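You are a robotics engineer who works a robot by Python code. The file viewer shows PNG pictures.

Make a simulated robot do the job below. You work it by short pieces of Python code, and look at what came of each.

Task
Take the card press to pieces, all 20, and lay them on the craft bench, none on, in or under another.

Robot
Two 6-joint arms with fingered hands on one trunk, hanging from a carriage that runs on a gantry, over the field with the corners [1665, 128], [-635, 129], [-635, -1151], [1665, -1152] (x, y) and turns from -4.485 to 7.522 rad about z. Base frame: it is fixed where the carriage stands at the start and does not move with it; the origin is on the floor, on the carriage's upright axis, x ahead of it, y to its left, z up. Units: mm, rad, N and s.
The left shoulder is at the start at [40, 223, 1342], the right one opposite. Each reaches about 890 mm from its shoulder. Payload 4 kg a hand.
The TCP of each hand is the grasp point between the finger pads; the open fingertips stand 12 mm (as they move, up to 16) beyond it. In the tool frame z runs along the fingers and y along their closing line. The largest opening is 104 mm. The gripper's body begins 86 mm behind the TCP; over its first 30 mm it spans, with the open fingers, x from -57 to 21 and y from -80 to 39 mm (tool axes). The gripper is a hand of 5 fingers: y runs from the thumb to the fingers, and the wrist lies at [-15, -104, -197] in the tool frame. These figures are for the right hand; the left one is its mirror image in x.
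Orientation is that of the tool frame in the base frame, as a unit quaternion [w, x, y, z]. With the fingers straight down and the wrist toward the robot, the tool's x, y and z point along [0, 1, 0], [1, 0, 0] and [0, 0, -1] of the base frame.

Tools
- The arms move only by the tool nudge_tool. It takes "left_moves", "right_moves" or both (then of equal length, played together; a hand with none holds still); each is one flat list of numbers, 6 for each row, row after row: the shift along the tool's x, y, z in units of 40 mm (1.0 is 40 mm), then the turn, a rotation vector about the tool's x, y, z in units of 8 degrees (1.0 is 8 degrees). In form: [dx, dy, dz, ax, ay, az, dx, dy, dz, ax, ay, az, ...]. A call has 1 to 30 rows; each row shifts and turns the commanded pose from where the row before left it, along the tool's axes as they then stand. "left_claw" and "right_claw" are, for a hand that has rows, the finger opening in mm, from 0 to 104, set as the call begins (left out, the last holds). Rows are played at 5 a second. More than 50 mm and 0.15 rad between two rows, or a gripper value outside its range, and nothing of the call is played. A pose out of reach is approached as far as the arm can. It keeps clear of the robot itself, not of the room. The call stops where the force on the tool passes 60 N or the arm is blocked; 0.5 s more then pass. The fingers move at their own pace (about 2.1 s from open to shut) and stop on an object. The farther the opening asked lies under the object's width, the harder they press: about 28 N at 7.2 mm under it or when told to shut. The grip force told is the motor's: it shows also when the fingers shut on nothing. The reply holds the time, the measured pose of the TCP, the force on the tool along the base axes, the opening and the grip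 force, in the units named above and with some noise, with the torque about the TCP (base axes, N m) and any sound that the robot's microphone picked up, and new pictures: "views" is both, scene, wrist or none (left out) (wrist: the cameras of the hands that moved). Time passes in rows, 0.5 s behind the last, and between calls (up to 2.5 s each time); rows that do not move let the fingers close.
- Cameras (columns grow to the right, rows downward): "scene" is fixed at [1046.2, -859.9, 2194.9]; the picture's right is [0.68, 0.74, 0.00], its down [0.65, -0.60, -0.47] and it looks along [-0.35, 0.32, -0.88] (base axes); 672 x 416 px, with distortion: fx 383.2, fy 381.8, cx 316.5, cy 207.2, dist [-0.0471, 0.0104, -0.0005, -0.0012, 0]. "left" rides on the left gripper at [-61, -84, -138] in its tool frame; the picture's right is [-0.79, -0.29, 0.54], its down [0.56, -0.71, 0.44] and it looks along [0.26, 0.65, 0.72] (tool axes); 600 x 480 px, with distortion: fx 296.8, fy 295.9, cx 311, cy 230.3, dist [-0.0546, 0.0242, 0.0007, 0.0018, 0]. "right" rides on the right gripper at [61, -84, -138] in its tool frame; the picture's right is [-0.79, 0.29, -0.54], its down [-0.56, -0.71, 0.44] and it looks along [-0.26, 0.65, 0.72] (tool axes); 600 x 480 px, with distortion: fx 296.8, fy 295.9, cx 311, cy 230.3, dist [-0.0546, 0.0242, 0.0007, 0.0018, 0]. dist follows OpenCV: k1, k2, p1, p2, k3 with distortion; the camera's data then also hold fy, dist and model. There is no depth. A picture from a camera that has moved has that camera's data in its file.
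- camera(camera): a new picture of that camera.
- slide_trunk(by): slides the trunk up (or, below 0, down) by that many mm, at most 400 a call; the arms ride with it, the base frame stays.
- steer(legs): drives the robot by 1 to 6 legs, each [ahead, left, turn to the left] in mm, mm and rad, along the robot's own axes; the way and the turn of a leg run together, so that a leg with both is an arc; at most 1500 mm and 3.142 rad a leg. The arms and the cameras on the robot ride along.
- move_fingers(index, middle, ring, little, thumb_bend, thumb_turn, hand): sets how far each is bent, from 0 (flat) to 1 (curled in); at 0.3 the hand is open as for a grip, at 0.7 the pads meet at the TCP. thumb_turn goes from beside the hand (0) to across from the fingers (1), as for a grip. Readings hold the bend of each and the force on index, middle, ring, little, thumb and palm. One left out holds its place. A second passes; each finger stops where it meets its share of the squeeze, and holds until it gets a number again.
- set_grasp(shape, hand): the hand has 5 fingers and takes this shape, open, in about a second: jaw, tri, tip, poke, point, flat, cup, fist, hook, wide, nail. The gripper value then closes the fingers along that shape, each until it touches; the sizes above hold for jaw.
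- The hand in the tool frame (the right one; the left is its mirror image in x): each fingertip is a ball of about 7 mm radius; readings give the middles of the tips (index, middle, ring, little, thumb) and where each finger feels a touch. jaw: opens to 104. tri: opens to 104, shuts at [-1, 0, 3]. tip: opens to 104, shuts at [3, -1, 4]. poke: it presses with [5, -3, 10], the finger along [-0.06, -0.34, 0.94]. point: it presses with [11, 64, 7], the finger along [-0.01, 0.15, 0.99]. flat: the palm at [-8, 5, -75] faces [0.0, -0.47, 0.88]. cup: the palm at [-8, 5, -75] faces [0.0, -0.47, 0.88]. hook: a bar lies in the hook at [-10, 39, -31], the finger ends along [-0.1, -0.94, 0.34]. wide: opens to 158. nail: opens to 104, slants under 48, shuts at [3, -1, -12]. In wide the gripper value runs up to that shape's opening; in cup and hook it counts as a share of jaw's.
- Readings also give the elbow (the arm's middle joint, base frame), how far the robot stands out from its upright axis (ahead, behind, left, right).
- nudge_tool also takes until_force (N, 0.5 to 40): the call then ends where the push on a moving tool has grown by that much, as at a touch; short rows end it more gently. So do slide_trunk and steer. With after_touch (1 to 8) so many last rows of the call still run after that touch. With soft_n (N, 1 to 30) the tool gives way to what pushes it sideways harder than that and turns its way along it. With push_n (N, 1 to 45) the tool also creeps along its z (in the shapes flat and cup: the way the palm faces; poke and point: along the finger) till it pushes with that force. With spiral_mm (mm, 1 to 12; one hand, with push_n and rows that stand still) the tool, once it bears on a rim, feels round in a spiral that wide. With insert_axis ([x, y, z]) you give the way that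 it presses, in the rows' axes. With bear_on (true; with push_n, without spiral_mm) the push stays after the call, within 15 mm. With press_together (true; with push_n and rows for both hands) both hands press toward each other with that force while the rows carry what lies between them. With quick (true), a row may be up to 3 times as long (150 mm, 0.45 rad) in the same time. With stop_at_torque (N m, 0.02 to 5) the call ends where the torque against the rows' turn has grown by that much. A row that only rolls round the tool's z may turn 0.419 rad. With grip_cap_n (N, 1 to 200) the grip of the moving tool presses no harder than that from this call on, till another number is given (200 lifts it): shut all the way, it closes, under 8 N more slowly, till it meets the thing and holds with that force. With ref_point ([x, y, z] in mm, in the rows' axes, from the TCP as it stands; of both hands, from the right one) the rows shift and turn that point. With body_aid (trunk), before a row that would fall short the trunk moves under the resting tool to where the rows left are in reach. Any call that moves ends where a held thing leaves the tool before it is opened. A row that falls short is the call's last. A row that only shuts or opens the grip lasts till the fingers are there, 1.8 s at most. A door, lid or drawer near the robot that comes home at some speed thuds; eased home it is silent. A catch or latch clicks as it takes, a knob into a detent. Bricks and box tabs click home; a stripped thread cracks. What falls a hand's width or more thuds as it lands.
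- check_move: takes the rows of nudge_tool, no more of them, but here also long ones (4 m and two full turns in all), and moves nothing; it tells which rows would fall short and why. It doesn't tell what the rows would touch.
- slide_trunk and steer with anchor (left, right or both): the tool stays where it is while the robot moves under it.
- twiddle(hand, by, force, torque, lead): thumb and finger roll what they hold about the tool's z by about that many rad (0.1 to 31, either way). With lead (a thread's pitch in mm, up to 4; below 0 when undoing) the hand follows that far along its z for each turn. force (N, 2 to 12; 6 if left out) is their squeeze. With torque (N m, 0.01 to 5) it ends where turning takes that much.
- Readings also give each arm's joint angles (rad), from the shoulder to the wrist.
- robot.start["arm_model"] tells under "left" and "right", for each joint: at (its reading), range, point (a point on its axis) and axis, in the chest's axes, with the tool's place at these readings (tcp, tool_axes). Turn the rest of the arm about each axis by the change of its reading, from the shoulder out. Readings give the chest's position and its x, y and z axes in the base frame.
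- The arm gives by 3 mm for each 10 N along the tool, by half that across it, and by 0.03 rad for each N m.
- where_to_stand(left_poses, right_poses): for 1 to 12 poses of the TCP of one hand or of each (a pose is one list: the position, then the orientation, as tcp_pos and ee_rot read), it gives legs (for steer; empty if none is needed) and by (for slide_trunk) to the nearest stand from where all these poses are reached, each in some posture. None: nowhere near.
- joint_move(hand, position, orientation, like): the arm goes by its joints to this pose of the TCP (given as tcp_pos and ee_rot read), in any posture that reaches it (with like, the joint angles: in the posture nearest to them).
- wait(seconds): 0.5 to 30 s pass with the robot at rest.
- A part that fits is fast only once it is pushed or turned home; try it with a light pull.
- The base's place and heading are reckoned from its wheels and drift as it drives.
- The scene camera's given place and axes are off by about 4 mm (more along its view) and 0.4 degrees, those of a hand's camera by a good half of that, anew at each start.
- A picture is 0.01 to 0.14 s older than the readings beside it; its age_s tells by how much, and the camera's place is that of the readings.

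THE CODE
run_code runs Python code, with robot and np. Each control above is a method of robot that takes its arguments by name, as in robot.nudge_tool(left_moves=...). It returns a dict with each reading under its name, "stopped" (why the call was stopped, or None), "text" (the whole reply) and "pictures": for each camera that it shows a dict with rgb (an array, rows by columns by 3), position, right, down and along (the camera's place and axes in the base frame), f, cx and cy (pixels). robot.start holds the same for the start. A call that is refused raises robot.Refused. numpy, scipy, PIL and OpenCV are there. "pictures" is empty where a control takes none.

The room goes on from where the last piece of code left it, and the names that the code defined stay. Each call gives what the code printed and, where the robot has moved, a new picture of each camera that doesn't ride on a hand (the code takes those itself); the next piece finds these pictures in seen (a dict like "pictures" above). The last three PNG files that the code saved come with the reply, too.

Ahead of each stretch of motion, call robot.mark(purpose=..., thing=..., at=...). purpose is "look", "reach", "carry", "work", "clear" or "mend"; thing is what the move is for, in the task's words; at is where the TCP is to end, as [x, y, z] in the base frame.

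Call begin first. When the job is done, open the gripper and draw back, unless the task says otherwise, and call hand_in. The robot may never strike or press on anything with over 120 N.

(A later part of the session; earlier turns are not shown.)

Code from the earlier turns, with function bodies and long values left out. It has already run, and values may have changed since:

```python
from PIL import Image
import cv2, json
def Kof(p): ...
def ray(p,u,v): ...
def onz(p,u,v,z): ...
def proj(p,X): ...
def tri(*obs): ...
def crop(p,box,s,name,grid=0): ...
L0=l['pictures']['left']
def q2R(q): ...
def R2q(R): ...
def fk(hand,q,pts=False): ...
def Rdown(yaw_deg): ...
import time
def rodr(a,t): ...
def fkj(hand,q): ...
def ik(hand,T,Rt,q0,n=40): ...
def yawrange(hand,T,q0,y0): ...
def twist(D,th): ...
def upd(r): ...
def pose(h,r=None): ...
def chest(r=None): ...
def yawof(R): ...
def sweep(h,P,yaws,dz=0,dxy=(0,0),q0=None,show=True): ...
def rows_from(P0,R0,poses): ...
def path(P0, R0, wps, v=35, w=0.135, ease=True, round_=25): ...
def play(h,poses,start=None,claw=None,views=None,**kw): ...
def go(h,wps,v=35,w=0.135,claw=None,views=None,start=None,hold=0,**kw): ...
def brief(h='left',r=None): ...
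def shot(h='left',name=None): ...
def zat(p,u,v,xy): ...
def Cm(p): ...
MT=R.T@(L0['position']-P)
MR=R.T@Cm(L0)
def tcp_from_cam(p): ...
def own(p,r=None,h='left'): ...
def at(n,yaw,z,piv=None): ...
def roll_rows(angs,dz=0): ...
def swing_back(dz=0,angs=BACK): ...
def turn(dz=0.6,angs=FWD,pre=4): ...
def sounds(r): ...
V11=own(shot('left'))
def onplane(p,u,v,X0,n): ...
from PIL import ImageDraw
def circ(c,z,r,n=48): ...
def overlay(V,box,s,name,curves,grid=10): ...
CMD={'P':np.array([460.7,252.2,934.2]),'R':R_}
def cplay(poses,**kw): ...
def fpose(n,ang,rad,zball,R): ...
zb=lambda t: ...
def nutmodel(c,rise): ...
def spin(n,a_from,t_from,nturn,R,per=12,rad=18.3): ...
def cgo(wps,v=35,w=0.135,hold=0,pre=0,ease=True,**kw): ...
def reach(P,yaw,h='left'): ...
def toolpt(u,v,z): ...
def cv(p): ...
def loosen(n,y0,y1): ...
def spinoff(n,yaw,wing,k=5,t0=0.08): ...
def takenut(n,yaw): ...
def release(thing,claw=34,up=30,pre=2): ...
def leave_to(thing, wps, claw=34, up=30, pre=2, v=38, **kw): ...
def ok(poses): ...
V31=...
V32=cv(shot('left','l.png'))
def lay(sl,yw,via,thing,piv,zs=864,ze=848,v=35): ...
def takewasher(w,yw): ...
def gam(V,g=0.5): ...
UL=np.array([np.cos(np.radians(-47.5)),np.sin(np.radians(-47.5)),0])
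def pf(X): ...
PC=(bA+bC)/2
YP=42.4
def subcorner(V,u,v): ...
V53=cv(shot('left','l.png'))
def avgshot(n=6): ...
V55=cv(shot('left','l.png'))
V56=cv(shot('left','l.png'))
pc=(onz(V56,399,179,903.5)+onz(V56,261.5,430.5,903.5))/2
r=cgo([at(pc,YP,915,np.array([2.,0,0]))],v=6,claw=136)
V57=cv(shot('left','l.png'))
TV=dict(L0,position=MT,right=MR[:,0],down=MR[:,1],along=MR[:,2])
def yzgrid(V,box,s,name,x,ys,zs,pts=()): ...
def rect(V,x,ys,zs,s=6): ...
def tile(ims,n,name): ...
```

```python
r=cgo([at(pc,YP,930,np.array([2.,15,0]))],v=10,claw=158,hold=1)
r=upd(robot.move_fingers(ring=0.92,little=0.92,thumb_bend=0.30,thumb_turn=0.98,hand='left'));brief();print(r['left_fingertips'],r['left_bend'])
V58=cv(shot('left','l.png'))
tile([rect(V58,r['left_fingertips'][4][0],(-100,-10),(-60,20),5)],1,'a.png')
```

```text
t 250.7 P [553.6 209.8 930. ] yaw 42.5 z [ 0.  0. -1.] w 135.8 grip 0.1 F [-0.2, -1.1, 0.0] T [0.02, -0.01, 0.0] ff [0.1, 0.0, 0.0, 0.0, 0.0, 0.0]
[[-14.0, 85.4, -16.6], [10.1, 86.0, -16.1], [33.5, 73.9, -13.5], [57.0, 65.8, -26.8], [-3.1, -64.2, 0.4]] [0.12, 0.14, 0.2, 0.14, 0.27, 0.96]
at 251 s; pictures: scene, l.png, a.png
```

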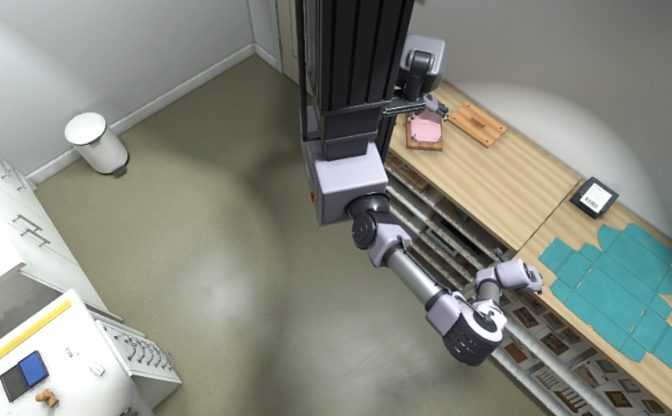

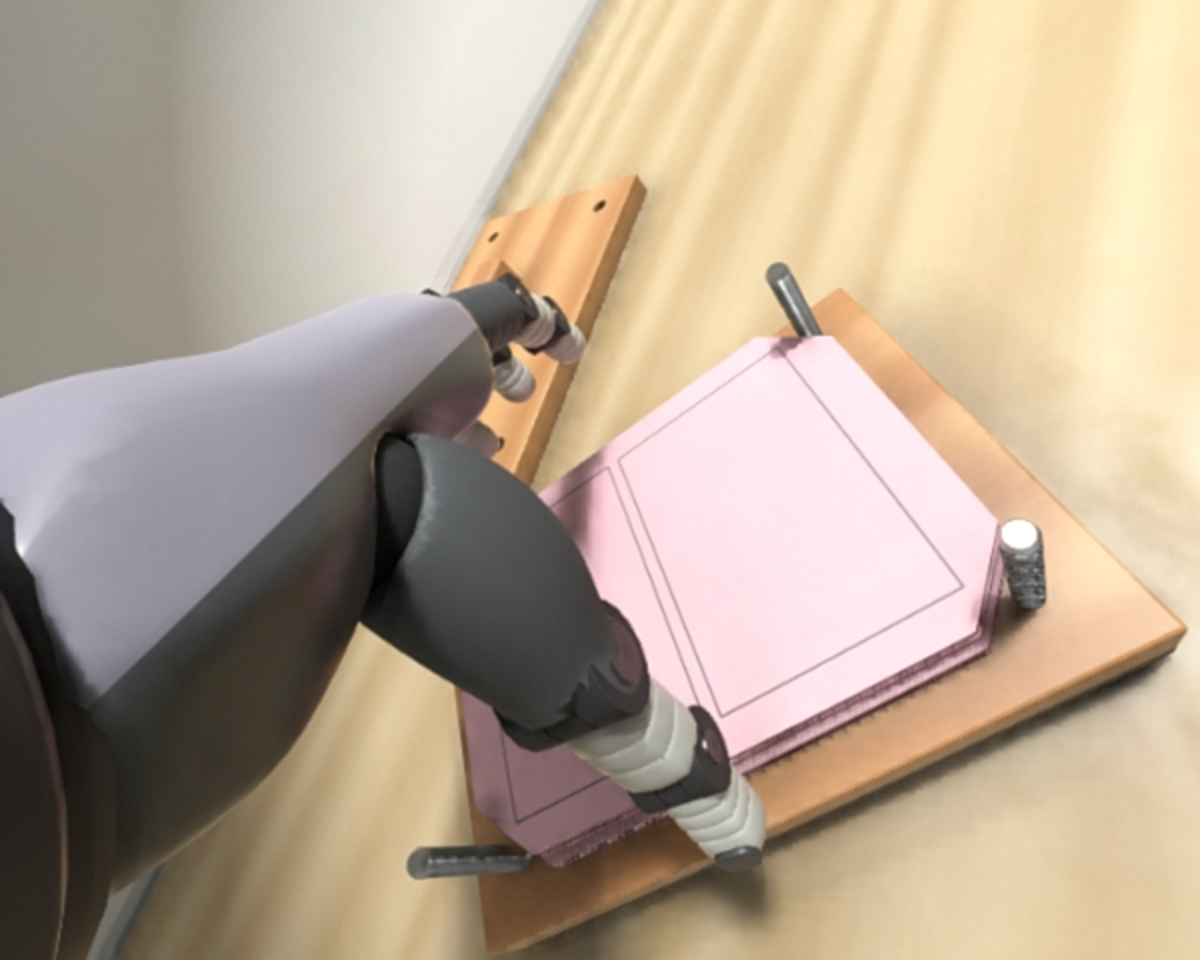

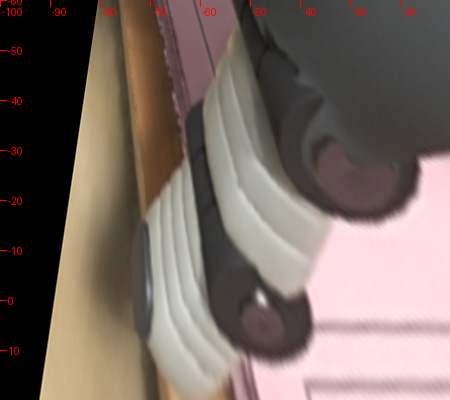

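```python
TILT=7.9
RW=Rdown(YP)@rodr([1,0,0],np.radians(TILT))
FT=np.array([-2.0,85.7,-16.3])
def wpose(c,s,z,R=None):
    # fingertip middles at distance s from the pad's centre c along the pinch line, at height z
    R=RW if R is None else R;Y=np.array([R[0,1],R[1,1],0]);Y/=np.linalg.norm(Y)
    return np.array([c[0],c[1],z])+Y*s-R@FT,R
r=cgo([wpose(pc,72,926)],v=8,w=0.05,grip_cap_n=30,hold=3);brief();print(r['left_fingertips'],r['left_bend'])
V59=cv(shot('left','l.png'))
P,R=CMD['P'],CMD['R']
print([pf(P+R@np.array(t)) for t in r['left_fingertips']])
```

```text
t 252.6 P [550.2 214.4 922.3] yaw 42.5 z [-0.11 -0.09 -0.99] w 131.5 grip 0.1 F [0.3, 0.0, 0.5] T [0.0, 0.02, 0.02] ff [0.0, 0.1, 0.0, 0.1, 0.1, 0.0]
[[-14.0, 85.4, -16.6], [10.1, 86.0, -16.1], [26.2, -3.9, -27.6], [41.2, -10.3, -20.8], [-3.4, -60.3, 1.4]] [0.12, 0.14, 0.81, 0.78, 0.34, 0.96]
[array([ 12.18,  75.89, 926.34]), array([-11.92,  76.46, 925.76]), array([-28.17, -10.98, 949.51]), array([-43.19, -18.23, 943.65]), array([  1.32, -70.88, 928.53])]
at 253 s; pictures: scene, l.png
```

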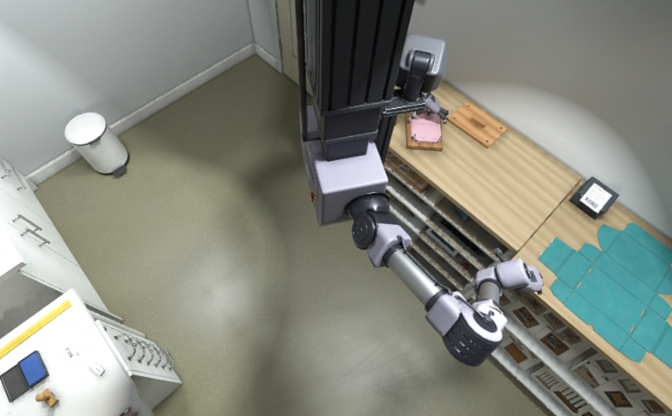

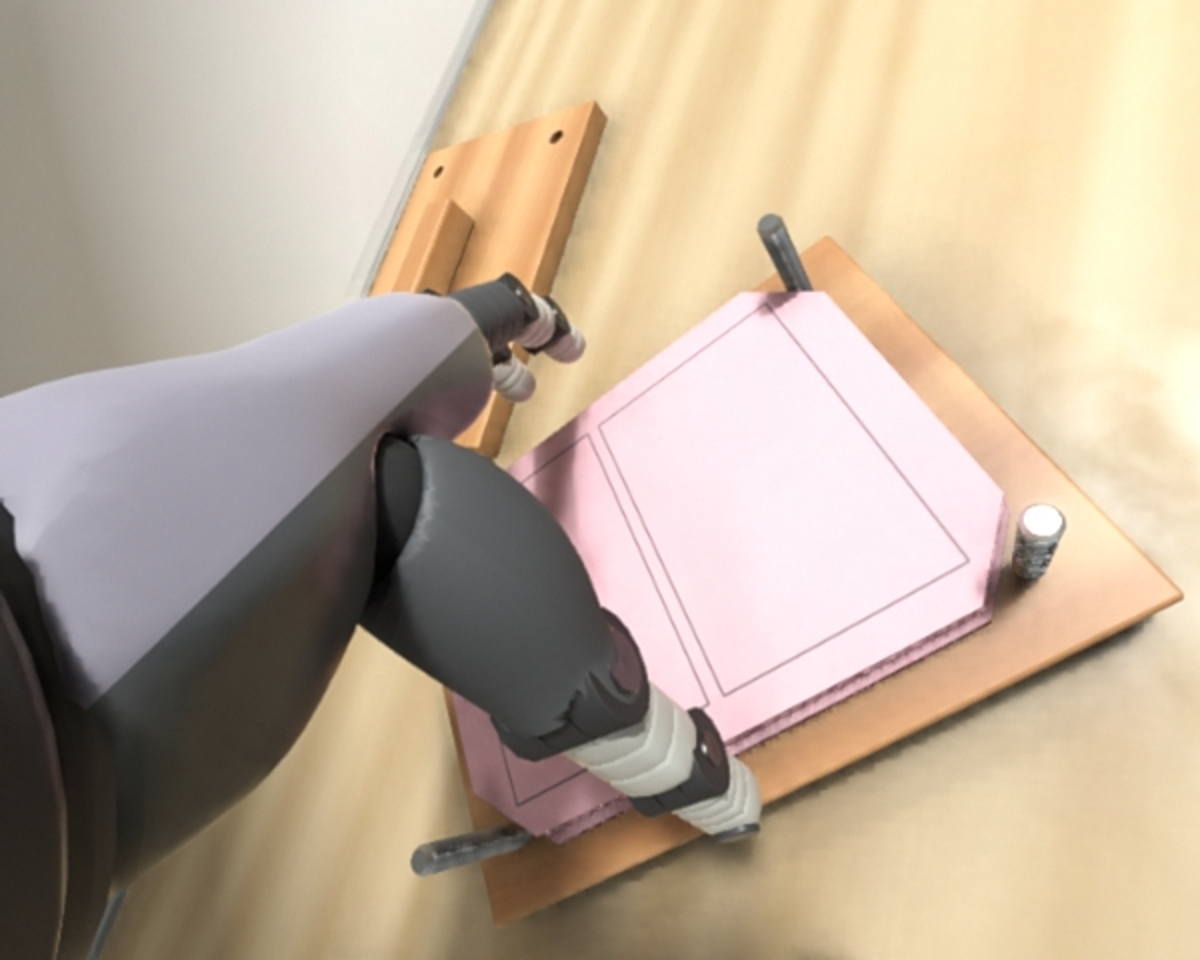

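```python
pc0=PC+UL*((pc-PC)@UL)
r=cgo([wpose(pc0,76,904.5),wpose(pc0,65.5,904.5)],v=5,grip_cap_n=8);brief();print(r['left_fingertips'],r.get('left_touch'))
V60=cv(shot('left'));crop(V60,(440,200,600,380),5,'b.png',10)
r=upd(robot.move_fingers(thumb_bend=0.5,hand='left'));brief();print(r['left_fingertips'],r.get('left_touch'),r['left_bend'])
V61=cv(shot('left','l.png'))
```

```text
t 254.7 P [540.7 206.4 901.7] yaw 42.4 z [-0.1  -0.09 -0.99] w 131.5 grip 0.3 F [0.1, 1.2, 0.5] T [0.02, -0.03, -0.02] ff [0.3, 0.4, 0.0, 0.0, 0.0, 0.0]
[[-14.0, 85.4, -16.6], [10.1, 86.0, -16.1], [24.7, -17.4, -47.9], [40.0, -17.0, -30.8], [-3.4, -60.3, 1.4]] None
t 256.0 P [540.6 206.4 901.6] yaw 42.6 z [-0.1  -0.09 -0.99] w 127.1 grip 0.1 F [0.1, 0.8, 0.2] T [0.01, -0.02, -0.02] ff [0.3, 0.3, 0.0, 0.0, 0.0, 0.0]
[[-14.0, 85.4, -16.6], [10.1, 86.0, -16.1], [24.7, -17.4, -47.9], [40.5, -17.9, -35.8], [-0.1, -54.9, 3.1]] [[-13.9, 80.2, -13.2], [9.5, 81.4, -12.2], None, None, None] [0.11, 0.14, 0.92, 0.85, 0.34, 0.98]
at 256 s; pictures: scene, b.png, l.png
```

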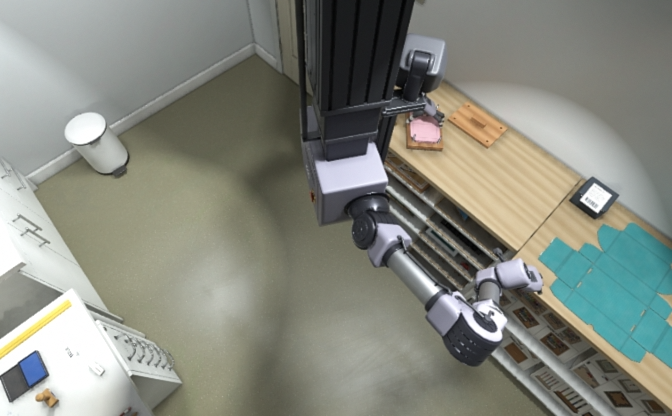

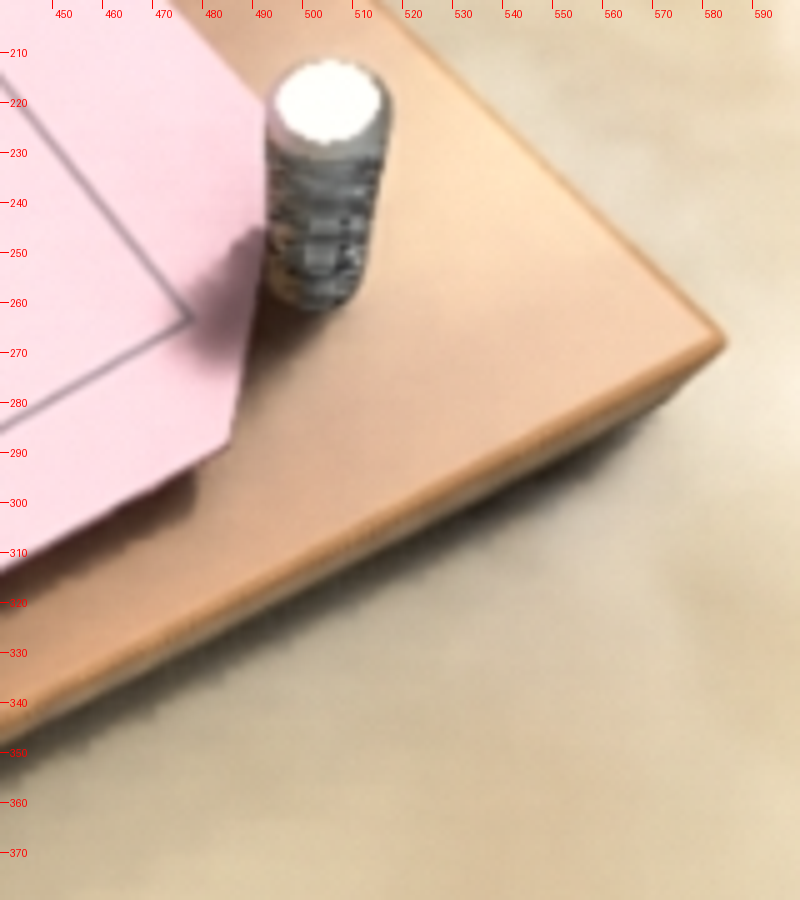

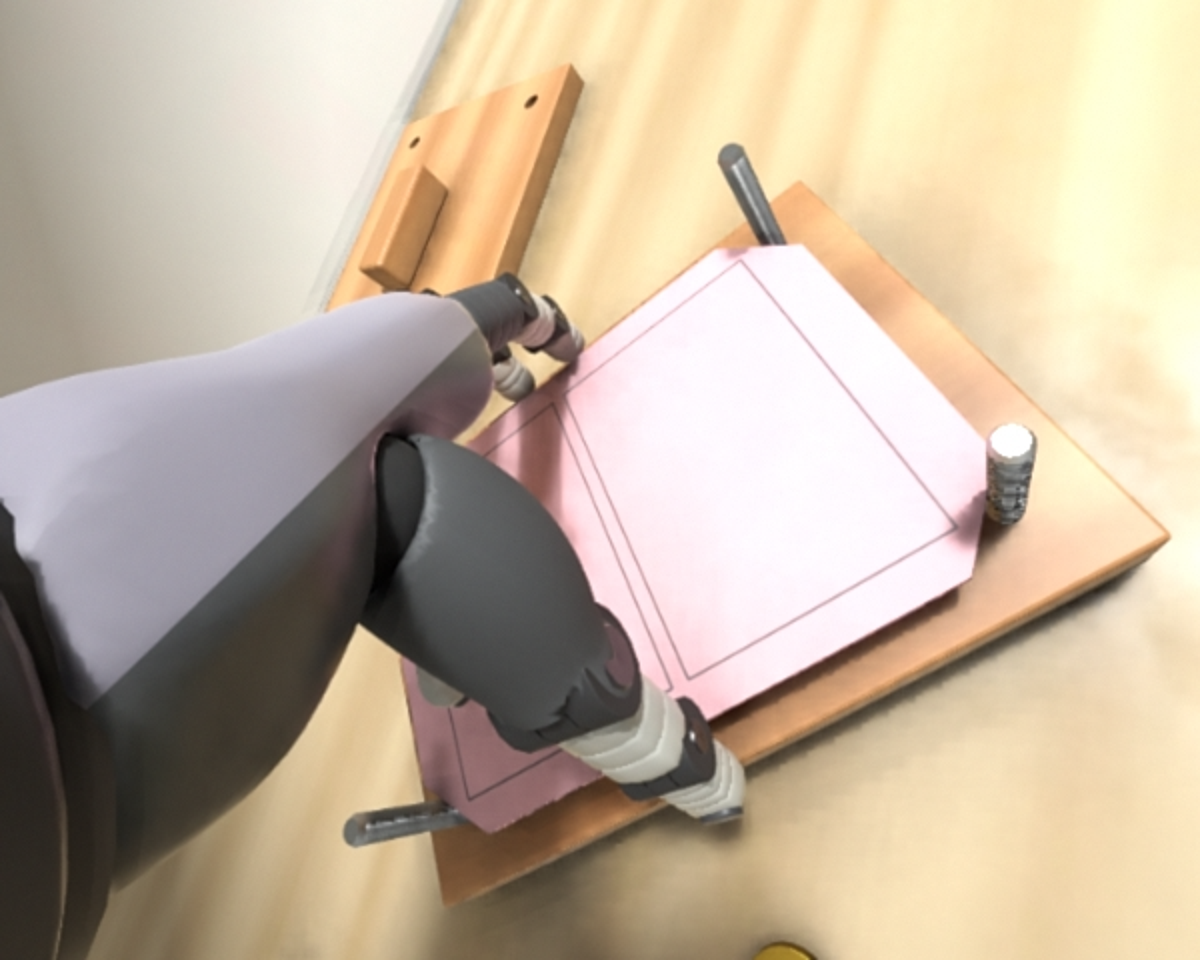

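```python
TILT=8.5;RW=Rdown(YP)@rodr([1,0,0],np.radians(TILT))
r=cplay([wpose(pc0,65.5,903.0)]*6);brief();print(r['left_fingertips'],r.get('left_touch'),r['left_bend'])
V62=cv(shot('left','l.png'))
```

```text
t 257.7 P [542.6 209.1 899.9] yaw 42.5 z [-0.11 -0.1  -0.99] w 118.8 grip 6.4 F [-0.9, -0.4, 2.7] T [0.08, -0.07, 0.01] ff [2.7, 3.0, 0.0, 0.1, 7.4, 0.0]
[[-13.8, 88.4, -18.5], [9.3, 89.2, -17.7], [24.7, -17.4, -47.9], [40.7, -20.0, -45.6], [-1.9, -42.4, 3.9]] [[-13.7, 84.7, -14.7], [10.5, 85.2, -15.5], None, None, [-1.8, -38.0, 3.0]] [0.08, 0.11, 0.92, 0.89, 0.53, 0.97]
at 258 s; pictures: scene, l.png
```

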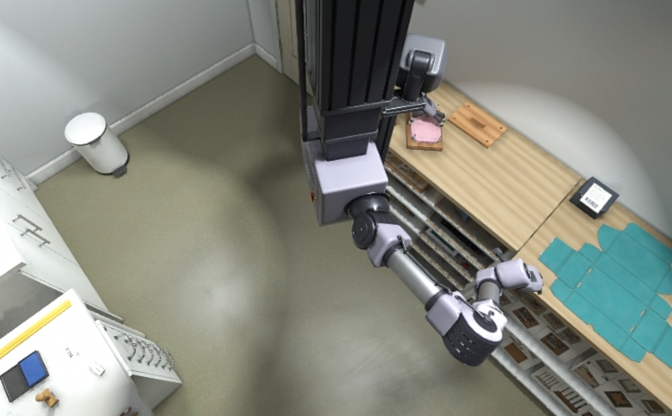

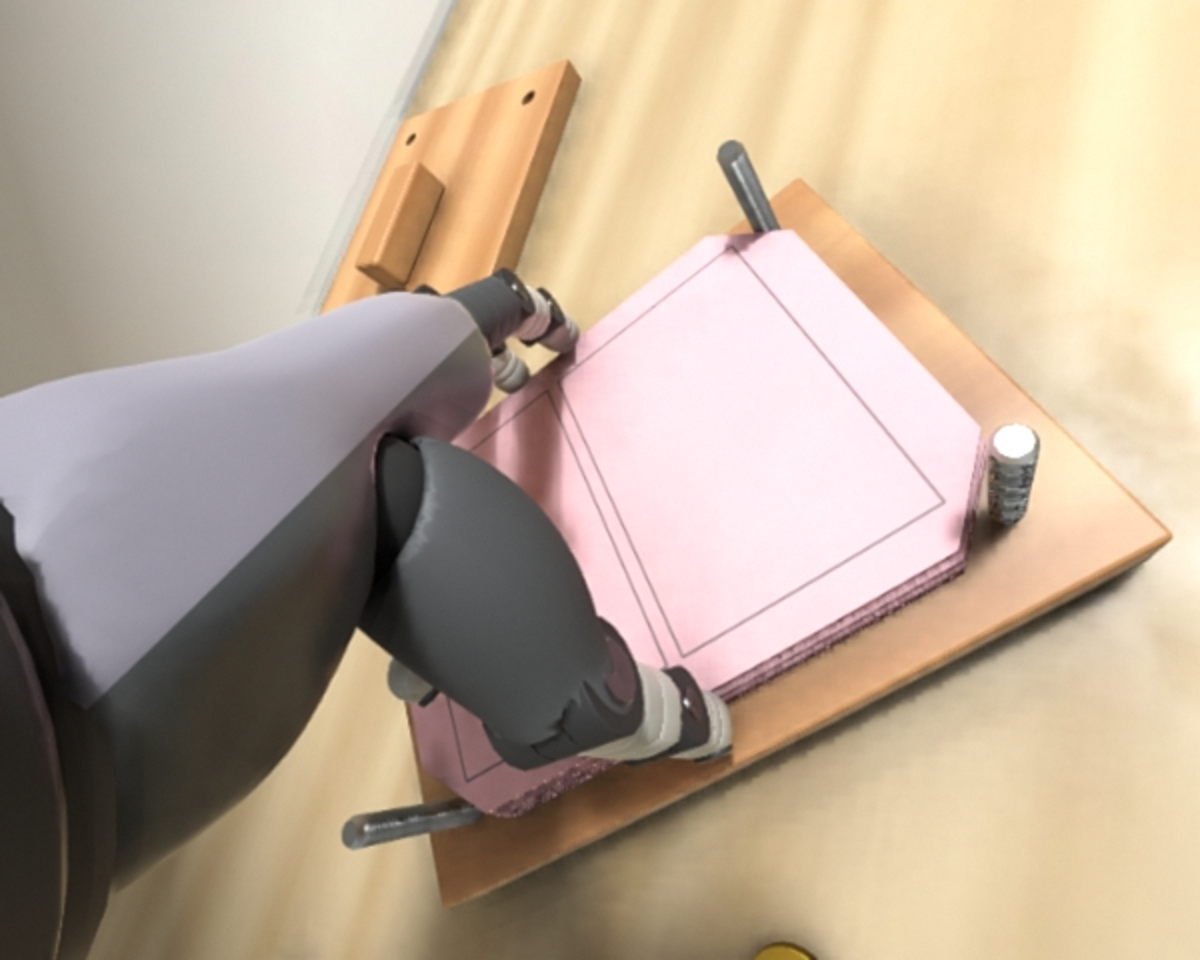

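```python
robot.mark(purpose='carry',thing='pad',at=[1085,400,866])
r=cplay([wpose(pc0,64.5,904.5),wpose(pc0,63.5,907),wpose(pc0,63.5,911),wpose(pc0,63.5,915)]);brief();print(r['left_fingertips'],r.get('left_touch'),r['left_bend'])
V63=cv(shot('left','l.png'));crop(V63,(400,180,600,380),5,'a.png',10)
```

```text
STOPPED: stopped in row 4 (left hand): the held thing left the tool; the commanded pose is now the measured one
t 259.1 P [539.2 206.5 908.5] yaw 42.3 z [-0.11 -0.1  -0.99] w 112.6 grip 0.8 F [-1.3, -1.6, 0.4] T [0.02, -0.02, -0.02] ff [0.1, 0.0, 0.1, 0.0, 1.9, 0.0]
[[-13.4, 85.3, -16.6], [9.4, 85.2, -16.0], [24.7, -17.4, -47.9], [40.3, -18.3, -50.2], [-1.8, -40.0, 3.4]] [None, None, None, None, [-1.4, -33.6, 3.3]] [0.11, 0.14, 0.92, 0.9, 0.49, 0.98]
at 259 s; pictures: scene, l.png, a.png
```

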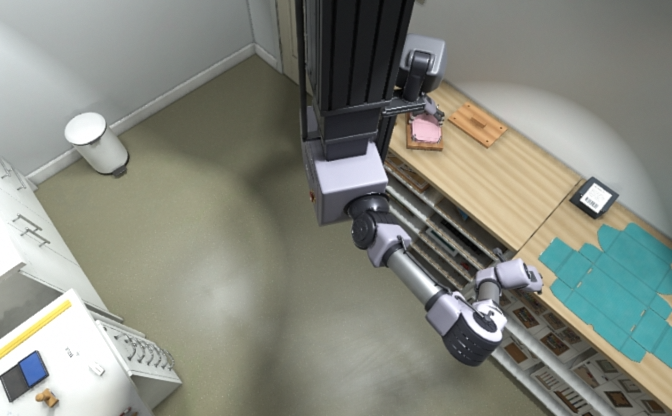

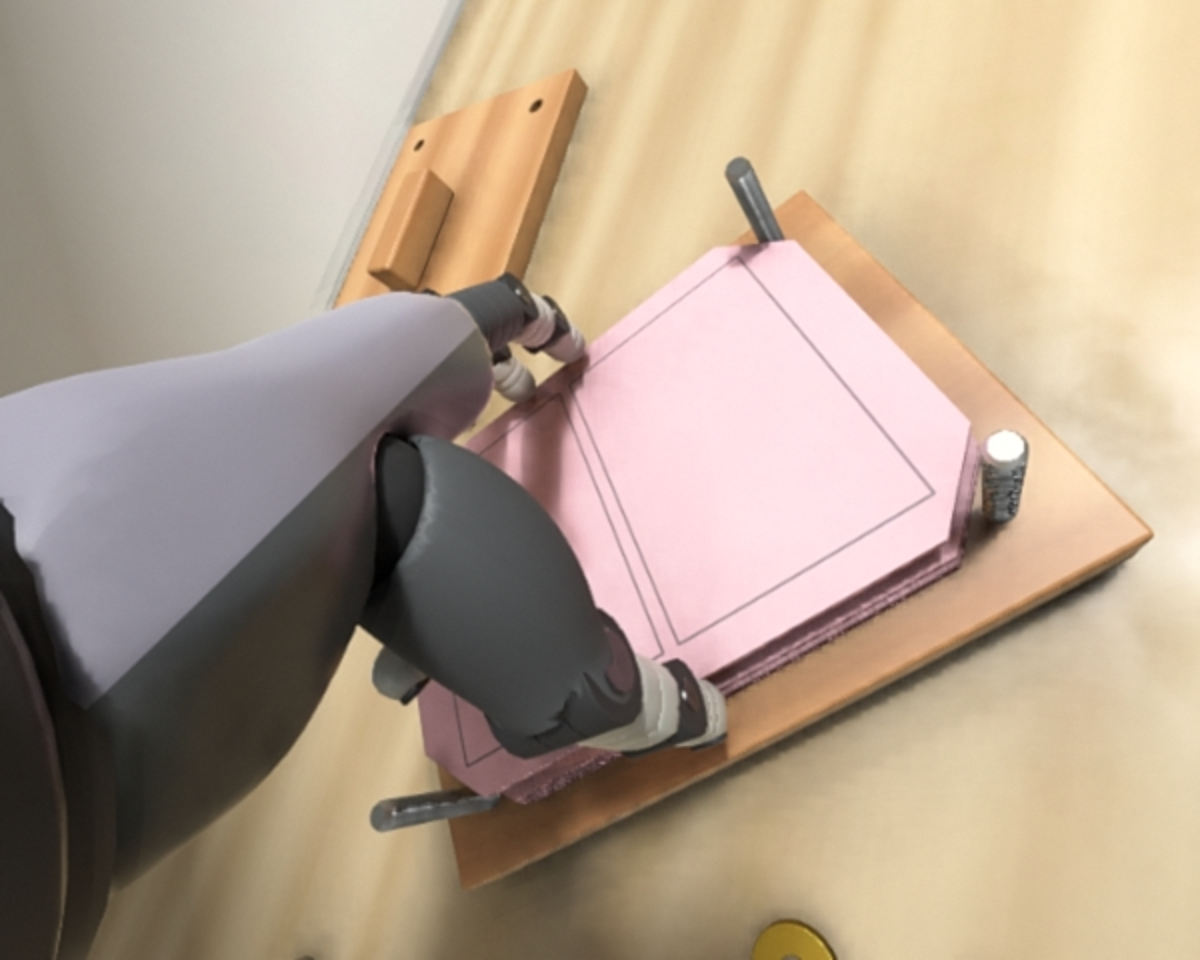

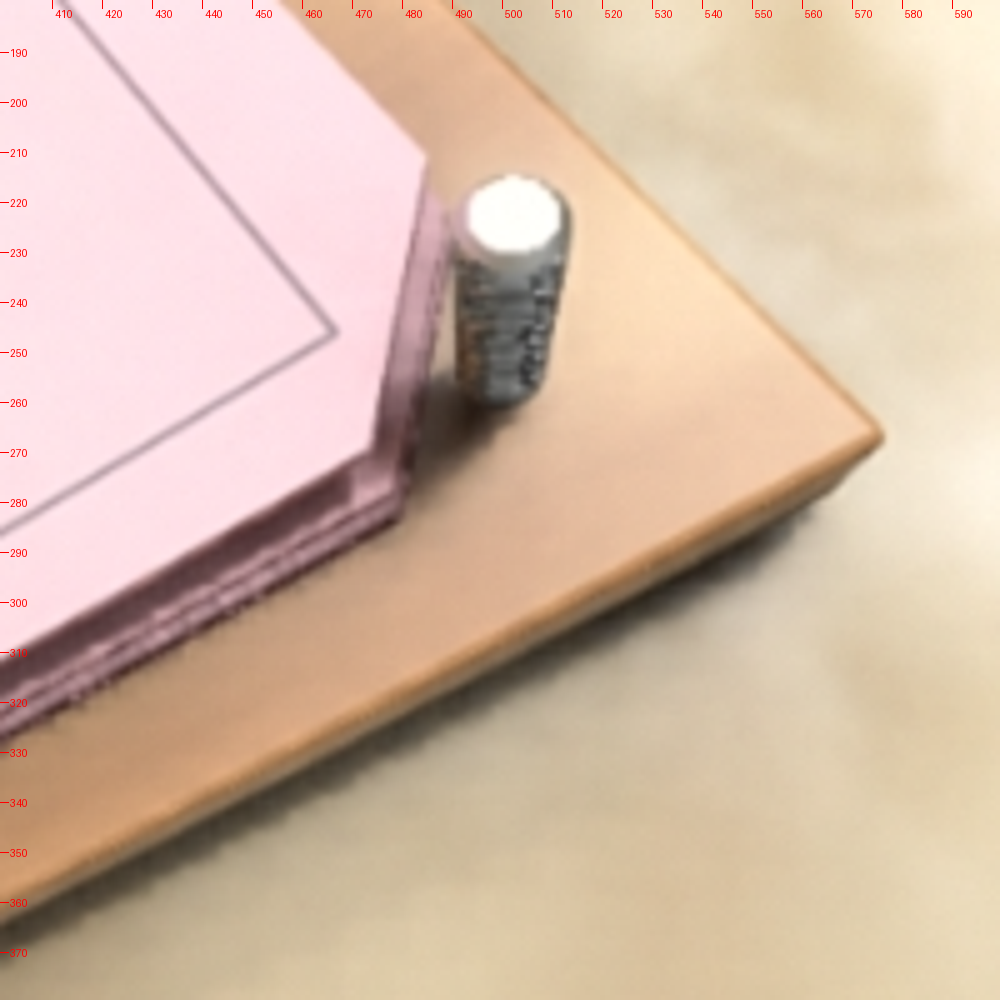

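```python
robot.mark(purpose='mend',thing='pad',at=[float(x) for x in wpose(pc0,65,900)[0]])
r=upd(robot.move_fingers(thumb_bend=0.33,hand='left'));brief();print(r['left_fingertips'],r.get('left_touch'),r['left_bend'])
TILT=9.6;RW=Rdown(YP)@rodr([1,0,0],np.radians(TILT))
r=cgo([wpose(pc0,75,912),wpose(pc0,75,900.3),wpose(pc0,64.5,900.3)],v=6,grip_cap_n=5);brief();print(r['left_fingertips'],r.get('left_touch'))
P,R=CMD['P'],CMD['R'];print([pf(P+R@np.array(t)) for t in r['left_fingertips']],pose('left')[0]-P)
V64=cv(shot('left','l.png'))
```

```text
t 260.4 P [539.8 206.  910.2] yaw 42.6 z [-0.11 -0.1  -0.99] w 125.3 grip 0.0 F [-0.3, 0.0, 0.6] T [-0.01, 0.0, 0.02] ff [0.0, 0.1, 0.0, 0.0, 0.0, 0.0]
[[-13.4, 85.3, -16.6], [9.4, 85.2, -16.0], [24.7, -17.4, -47.9], [40.0, -17.1, -52.8], [-2.5, -52.5, 2.6]] None [0.11, 0.14, 0.92, 0.92, 0.35, 0.96]
t 262.2 P [542.  206.2 898.9] yaw 42.3 z [-0.12 -0.11 -0.99] w 127.3 grip 1.1 F [1.4, 1.0, 0.5] T [0.02, 0.0, -0.08] ff [0.8, 0.4, 0.0, 0.0, 0.1, 0.0]
[[-14.7, 86.2, -17.2], [9.4, 85.2, -16.0], [24.7, -17.4, -47.9], [40.0, -17.1, -52.8], [-2.9, -54.6, 2.7]] [[-13.8, 80.7, -16.7], [10.4, 81.0, -13.1], None, None, None]
[array([ 12.87,  65.12, 901.1 ]), array([-11.24,  63.98, 900.09]), array([-26.7 , -31.84, 948.65]), array([-42.  , -30.7 , 953.43]), array([  0.82, -77.01, 904.96])] [ 0.6  -0.17  0.38]
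at 262 s; pictures: scene, l.png
```

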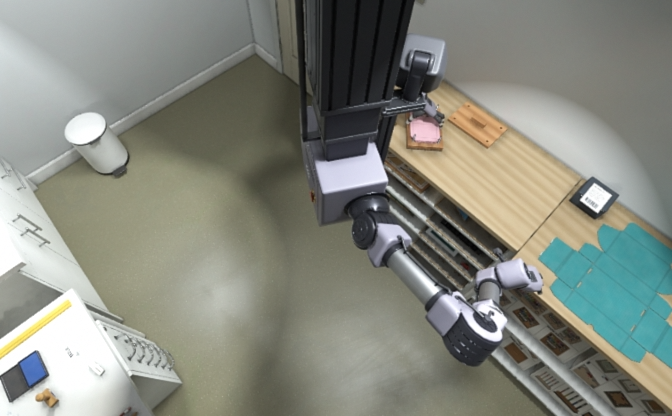

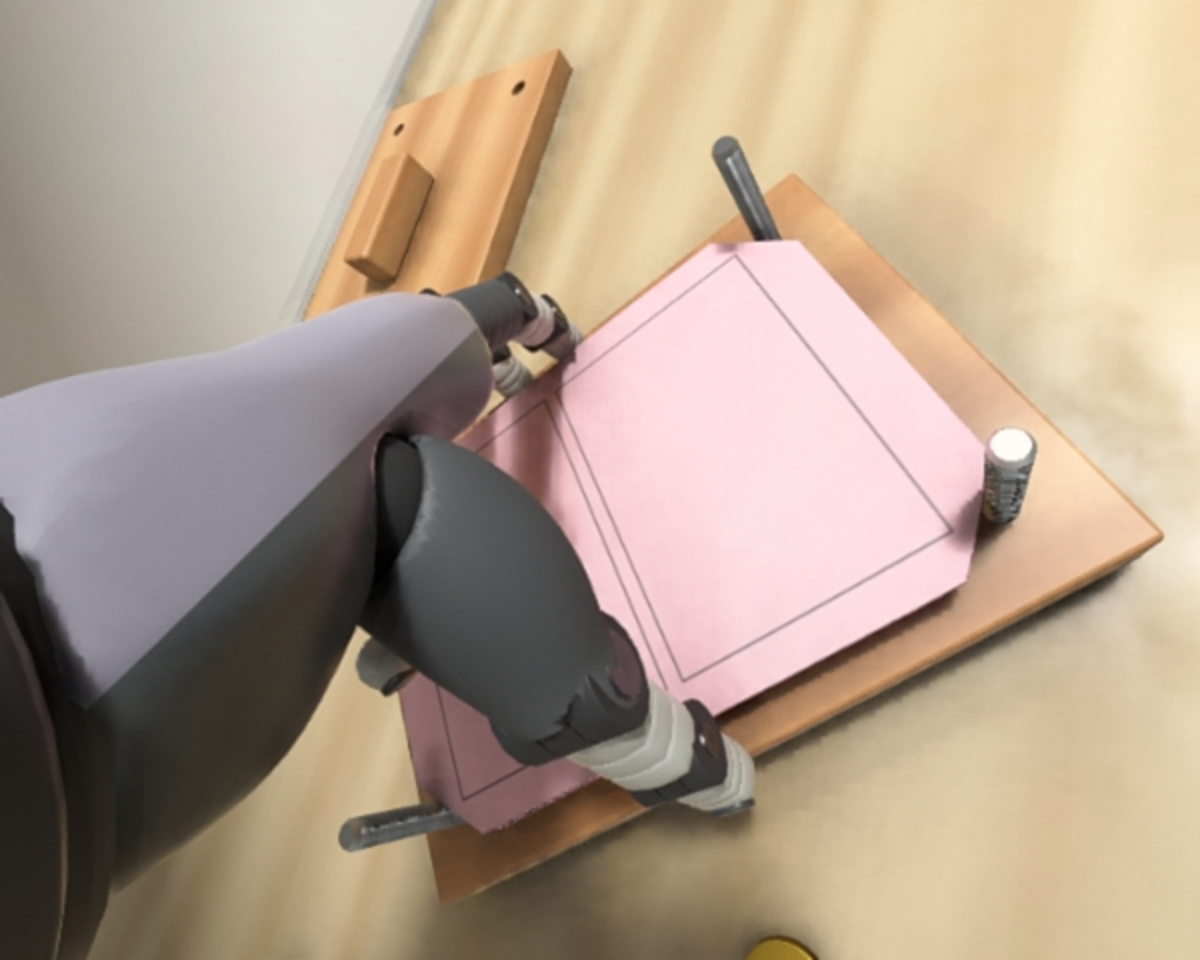

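```python
r=upd(robot.move_fingers(thumb_bend=0.55,hand='left'));brief();print(r['left_fingertips'],r.get('left_touch'),r['left_bend'])
for i in range(3):
    if r['left_finger forces'][4]>3.5: break
    r=upd(robot.wait(seconds=0.6));brief();print(r['left_fingertips'],r.get('left_touch'),r['left_bend'],r['left_mean force'])
V65=cv(shot('left','l.png'))
```

```text
t 263.4 P [541.6 206.  898.9] yaw 42.3 z [-0.13 -0.11 -0.99] w 120.6 grip 4.2 F [-0.6, 0.4, 0.1] T [-0.02, -0.01, -0.03] ff [2.5, 1.4, 0.0, 0.1, 3.9, 0.1]
[[-14.2, 87.2, -17.8], [10.2, 87.1, -16.7], [24.7, -17.4, -47.9], [40.0, -17.1, -52.8], [-1.4, -47.6, 3.1]] [[-14.8, 81.1, -16.2], [9.6, 81.5, -16.1], None, None, [-1.3, -41.6, 4.2]] [0.1, 0.13, 0.92, 0.92, 0.45, 0.98]
at 263 s; pictures: scene, l.png
```

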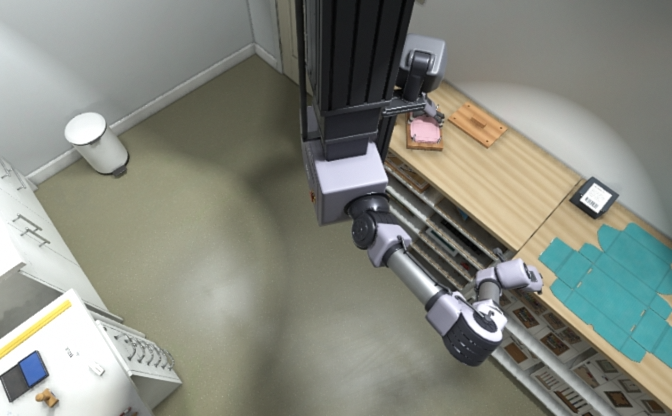

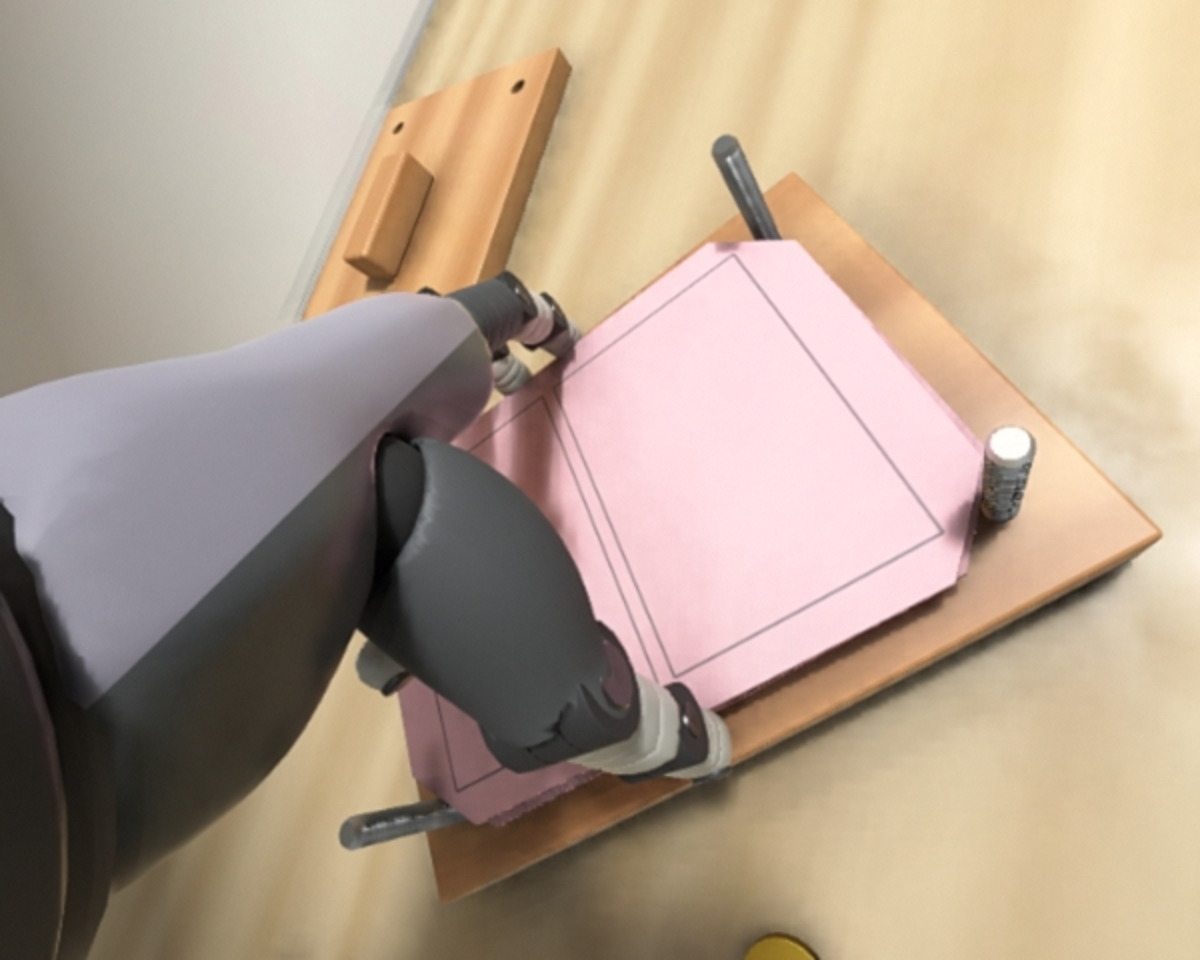

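```python
sC=(onz(V65,363,71,934.5)+onz(V65,176,416,934.5))/2;pcn=(onz(V65,367.5,127.5,903.5)+onz(V65,228,395.5,903.5))/2
d=(sC-pcn);d[2]=0;print(pf(sC),pf(pcn),d)
robot.mark(purpose='carry',thing='pad',at=[1085,400,866])
P0=CMD['P'].copy();R0=CMD['R']
r=cplay([(P0+d*.3+[0,0,1.5],R0),(P0+d*.7+[0,0,4],R0),(P0+d+[0,0,8],R0),(P0+d+[0,0,12],R0)]);brief();print(r['left_fingertips'],r.get('left_touch'),r['left_bend'])
V66=cv(shot('left','l.png'));crop(V66,(400,180,600,380),5,'a.png',10)
```

```text
[  1.72  -0.07 934.5 ] [ -1.46  -1.64 903.5 ] [ 3.31 -1.28  0.  ]
t 264.5 P [545.1 204.5 910.1] yaw 42.3 z [-0.13 -0.11 -0.99] w 120.6 grip 4.5 F [0.5, 0.5, -1.0] T [-0.04, -0.02, -0.02] ff [2.5, 1.3, 0.0, 0.0, 3.3, 0.1]
[[-13.9, 85.6, -17.7], [10.2, 87.1, -16.7], [24.6, -16.0, -48.4], [40.0, -17.1, -52.8], [-1.4, -47.6, 3.1]] [[-13.8, 81.1, -17.1], [10.4, 82.2, -16.0], None, None, [-1.8, -40.9, 5.0]] [0.1, 0.13, 0.92, 0.92, 0.47, 0.98]
at 265 s; pictures: scene, l.png, a.png
```

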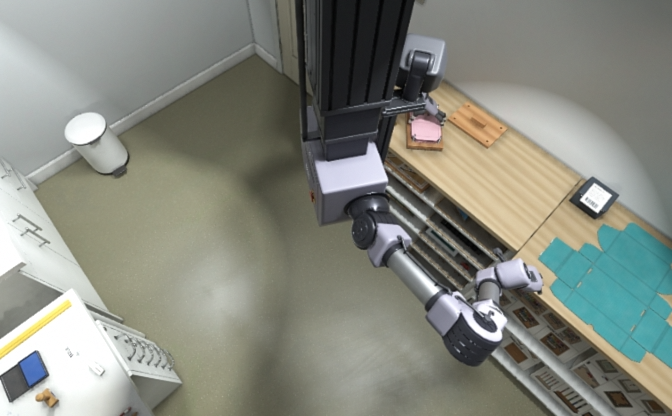

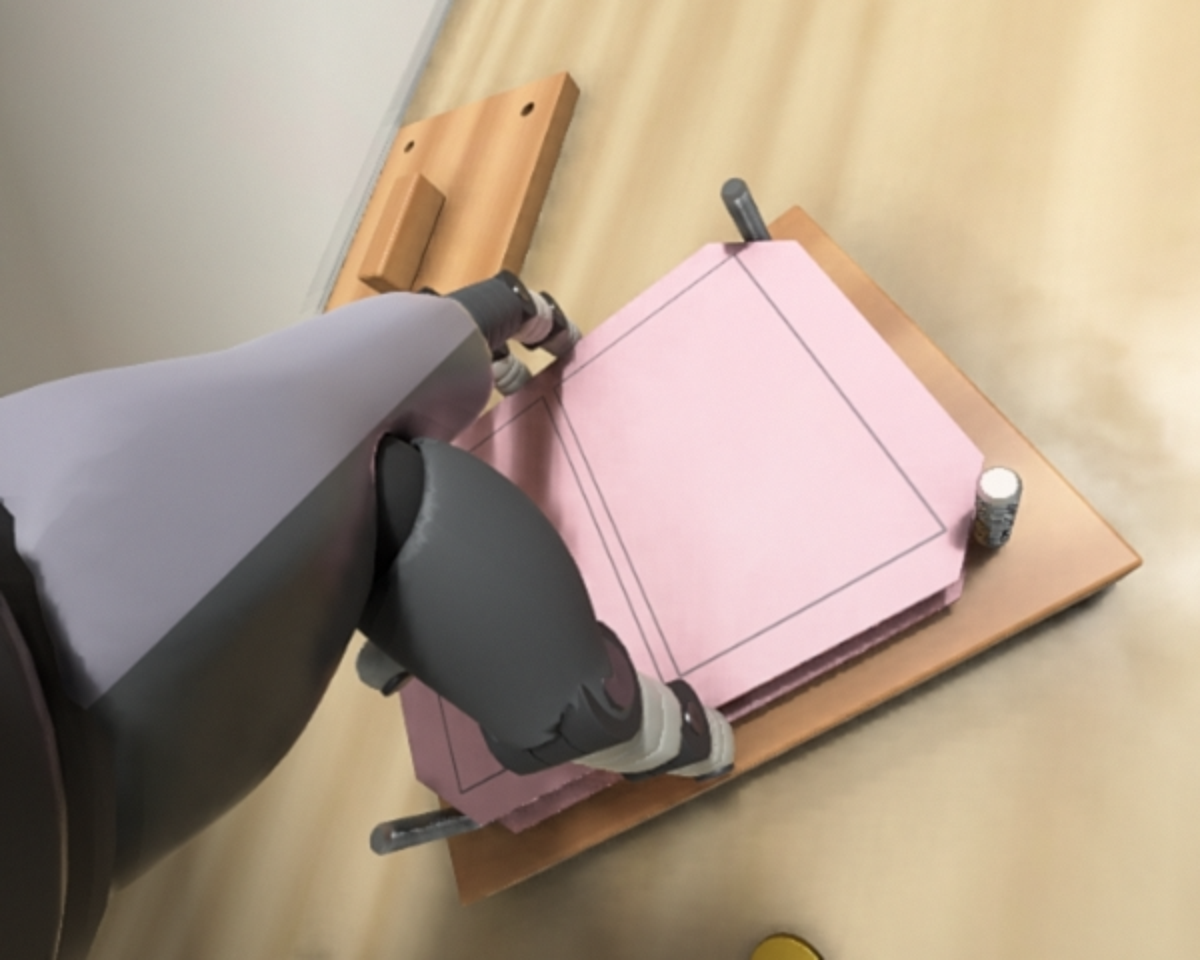

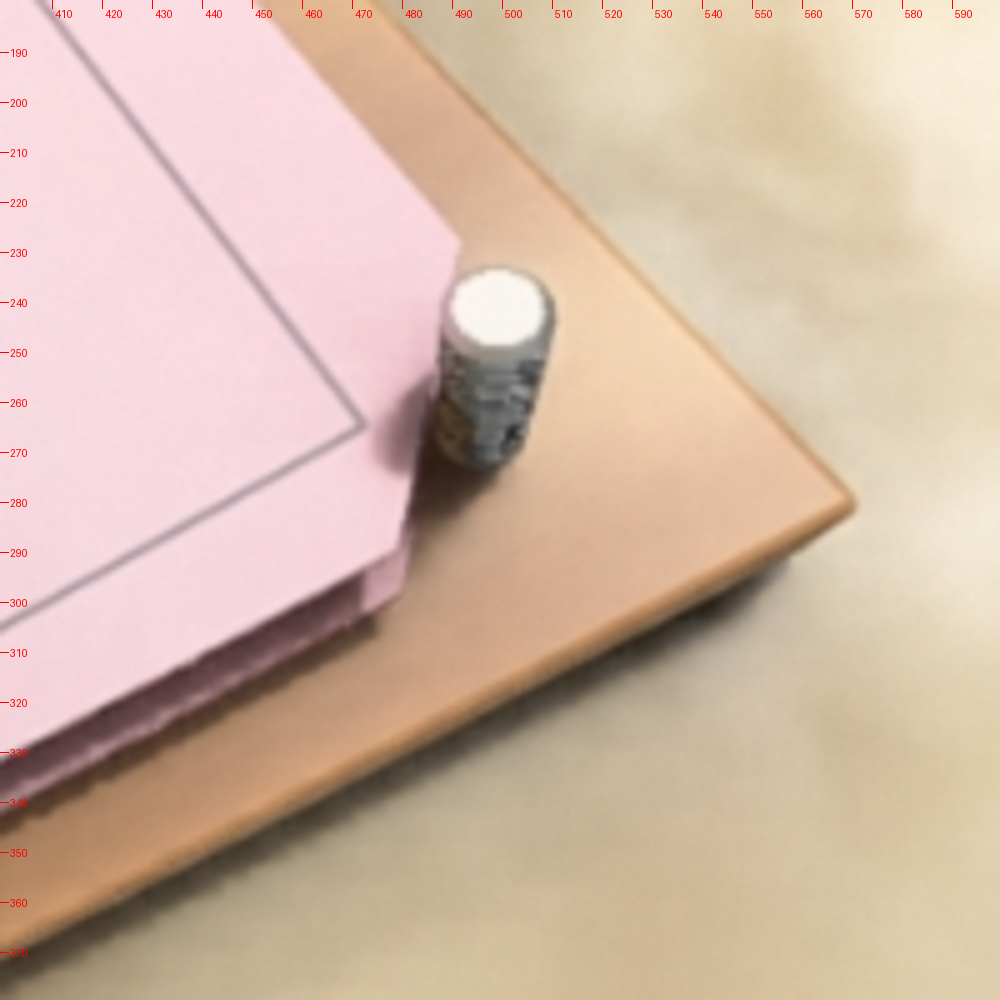

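```python
P0=CMD['P'].copy()
r=cgo([(P0+[0,0,42],CMD['R'])],v=8);brief();print(r.get('left_touch'))
def RWy(yaw,t=9.6): return Rdown(yaw)@rodr([1,0,0],np.radians(t))
def feas(st,P,R):
    x,y,hd,z=st;C=rodr([0,0,1],np.radians(hd));c=np.array([x,y,z])
    q,e=ik('left',C.T@(np.array(P)-c),C.T@R,np.array([0.4,0.3,0,1.4,0.4,-1.3,-0.4]),30)
    if e>1: return -1
    lo=-0.15 if q[3]>1.7 else -0.33
    return min(q[1]-lo,1.15-q[1],q[3]-0.35,1.95-abs(q[5]),abs(q[5])-0.2)
def padtcp(c,yaw,z): return wpose(c,65,z,RWy(yaw))
need=[padtcp(PC,42.4,892),padtcp(PC,42.4,955),(np.r_[PC[:2]-40*UL[:2],885],Rdown(42.4)),(np.r_[PC[:2]+40*UL[:2],940],Rdown(42.4))]
t0=time.time();res=[]
for hd in (60,75,90):
  for a in (440,500,560):
    for l in (420,470,510):
      for z in (1280,1340):
        f=np.array([np.cos(np.radians(hd)),np.sin(np.radians(hd))]);lf=np.array([-f[1],f[0]]);xy=PC[:2]-a*f-l*lf;st=(xy[0],xy[1],hd,z)
        m=min(feas(st,*p) for p in need)
        if m<0: continue
        o=[round(min(feas(st,*padtcp(c,0,zz)) for zz in (867,900)),2) for c in ([790,160],[930,160],[930,260],[905,410])]
        res.append((sum(x>0 for x in o),hd,a,l,z,xy.round(),round(m,2),o))
res.sort(key=lambda x:-x[0])
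for x in res[:14]:print(x)
print(time.time()-t0)
```

```text
STOPPED: stopped in row 7 (left hand): the held thing left the tool; the commanded pose is now the measured one
t 266.2 P [545.2 202.1 943.5] yaw 42.3 z [-0.13 -0.11 -0.99] w 111.7 grip 0.1 F [-0.3, 0.1, -0.1] T [0.0, 0.01, 0.01] ff [0.0, 0.1, 0.0, 0.0, 0.0, 0.0]
None
(np.int64(3), 60, 440, 420, 1340, array([ 703., -371.]), np.float64(0.2), [np.float64(0.15), np.float64(0.05), np.float64(0.2), -1])
(np.int64(3), 60, 440, 470, 1340, array([ 747., -396.]), np.float64(0.0), [np.float64(0.2), np.float64(0.16), np.float64(0.29), -1])
(np.int64(3), 75, 500, 470, 1340, array([ 884., -384.]), np.float64(0.31), [np.float64(0.11), np.float64(0.11), np.float64(0.22), -1])
(np.int64(3), 75, 500, 510, 1340, array([ 923., -395.]), np.float64(0.23), [np.float64(0.13), np.float64(0.16), np.float64(0.29), -1])
(np.int64(3), 90, 560, 470, 1340, array([1029., -340.]), np.float64(0.24), [np.float64(0.02), np.float64(0.04), np.float64(0.17), -1])
(np.int64(2), 60, 500, 420, 1280, array([ 673., -423.]), np.float64(0.37), [np.float64(0.11), np.float64(0.08), -1, -1])
(np.int64(2), 60, 500, 420, 1340, array([ 673., -423.]), np.float64(0.47), [np.float64(0.27), np.float64(0.1), -1, -1])
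(np.int64(2), 60, 500, 470, 1280, array([ 717., -448.]), np.float64(0.23), [np.float64(0.12), np.float64(0.18), -1, -1])
(np.int64(2), 60, 500, 470, 1340, array([ 717., -448.]), np.float64(0.34), [np.float64(0.27), np.float64(0.19), -1, -1])
(np.int64(2), 60, 500, 510, 1280, array([ 751., -468.]), np.float64(0.14), [np.float64(0.14), np.float64(0.26), -1, -1])
(np.int64(2), 60, 500, 510, 1340, array([ 751., -468.]), np.float64(0.27), [np.float64(0.28), np.float64(0.27), -1, -1])
(np.int64(2), 60, 560, 420, 1280, array([ 643., -475.]), np.float64(0.3), [np.float64(0.24), np.float64(0.1), -1, -1])
(np.int64(2), 60, 560, 470, 1280, array([ 687., -500.]), np.float64(0.36), [np.float64(0.23), np.float64(0.2), -1, -1])
(np.int64(2), 60, 560, 510, 1280, array([ 721., -520.]), np.float64(0.4), [np.float64(0.24), np.float64(0.2), -1, -1])
2.8646743297576904
at 266 s; pictures: scene
```

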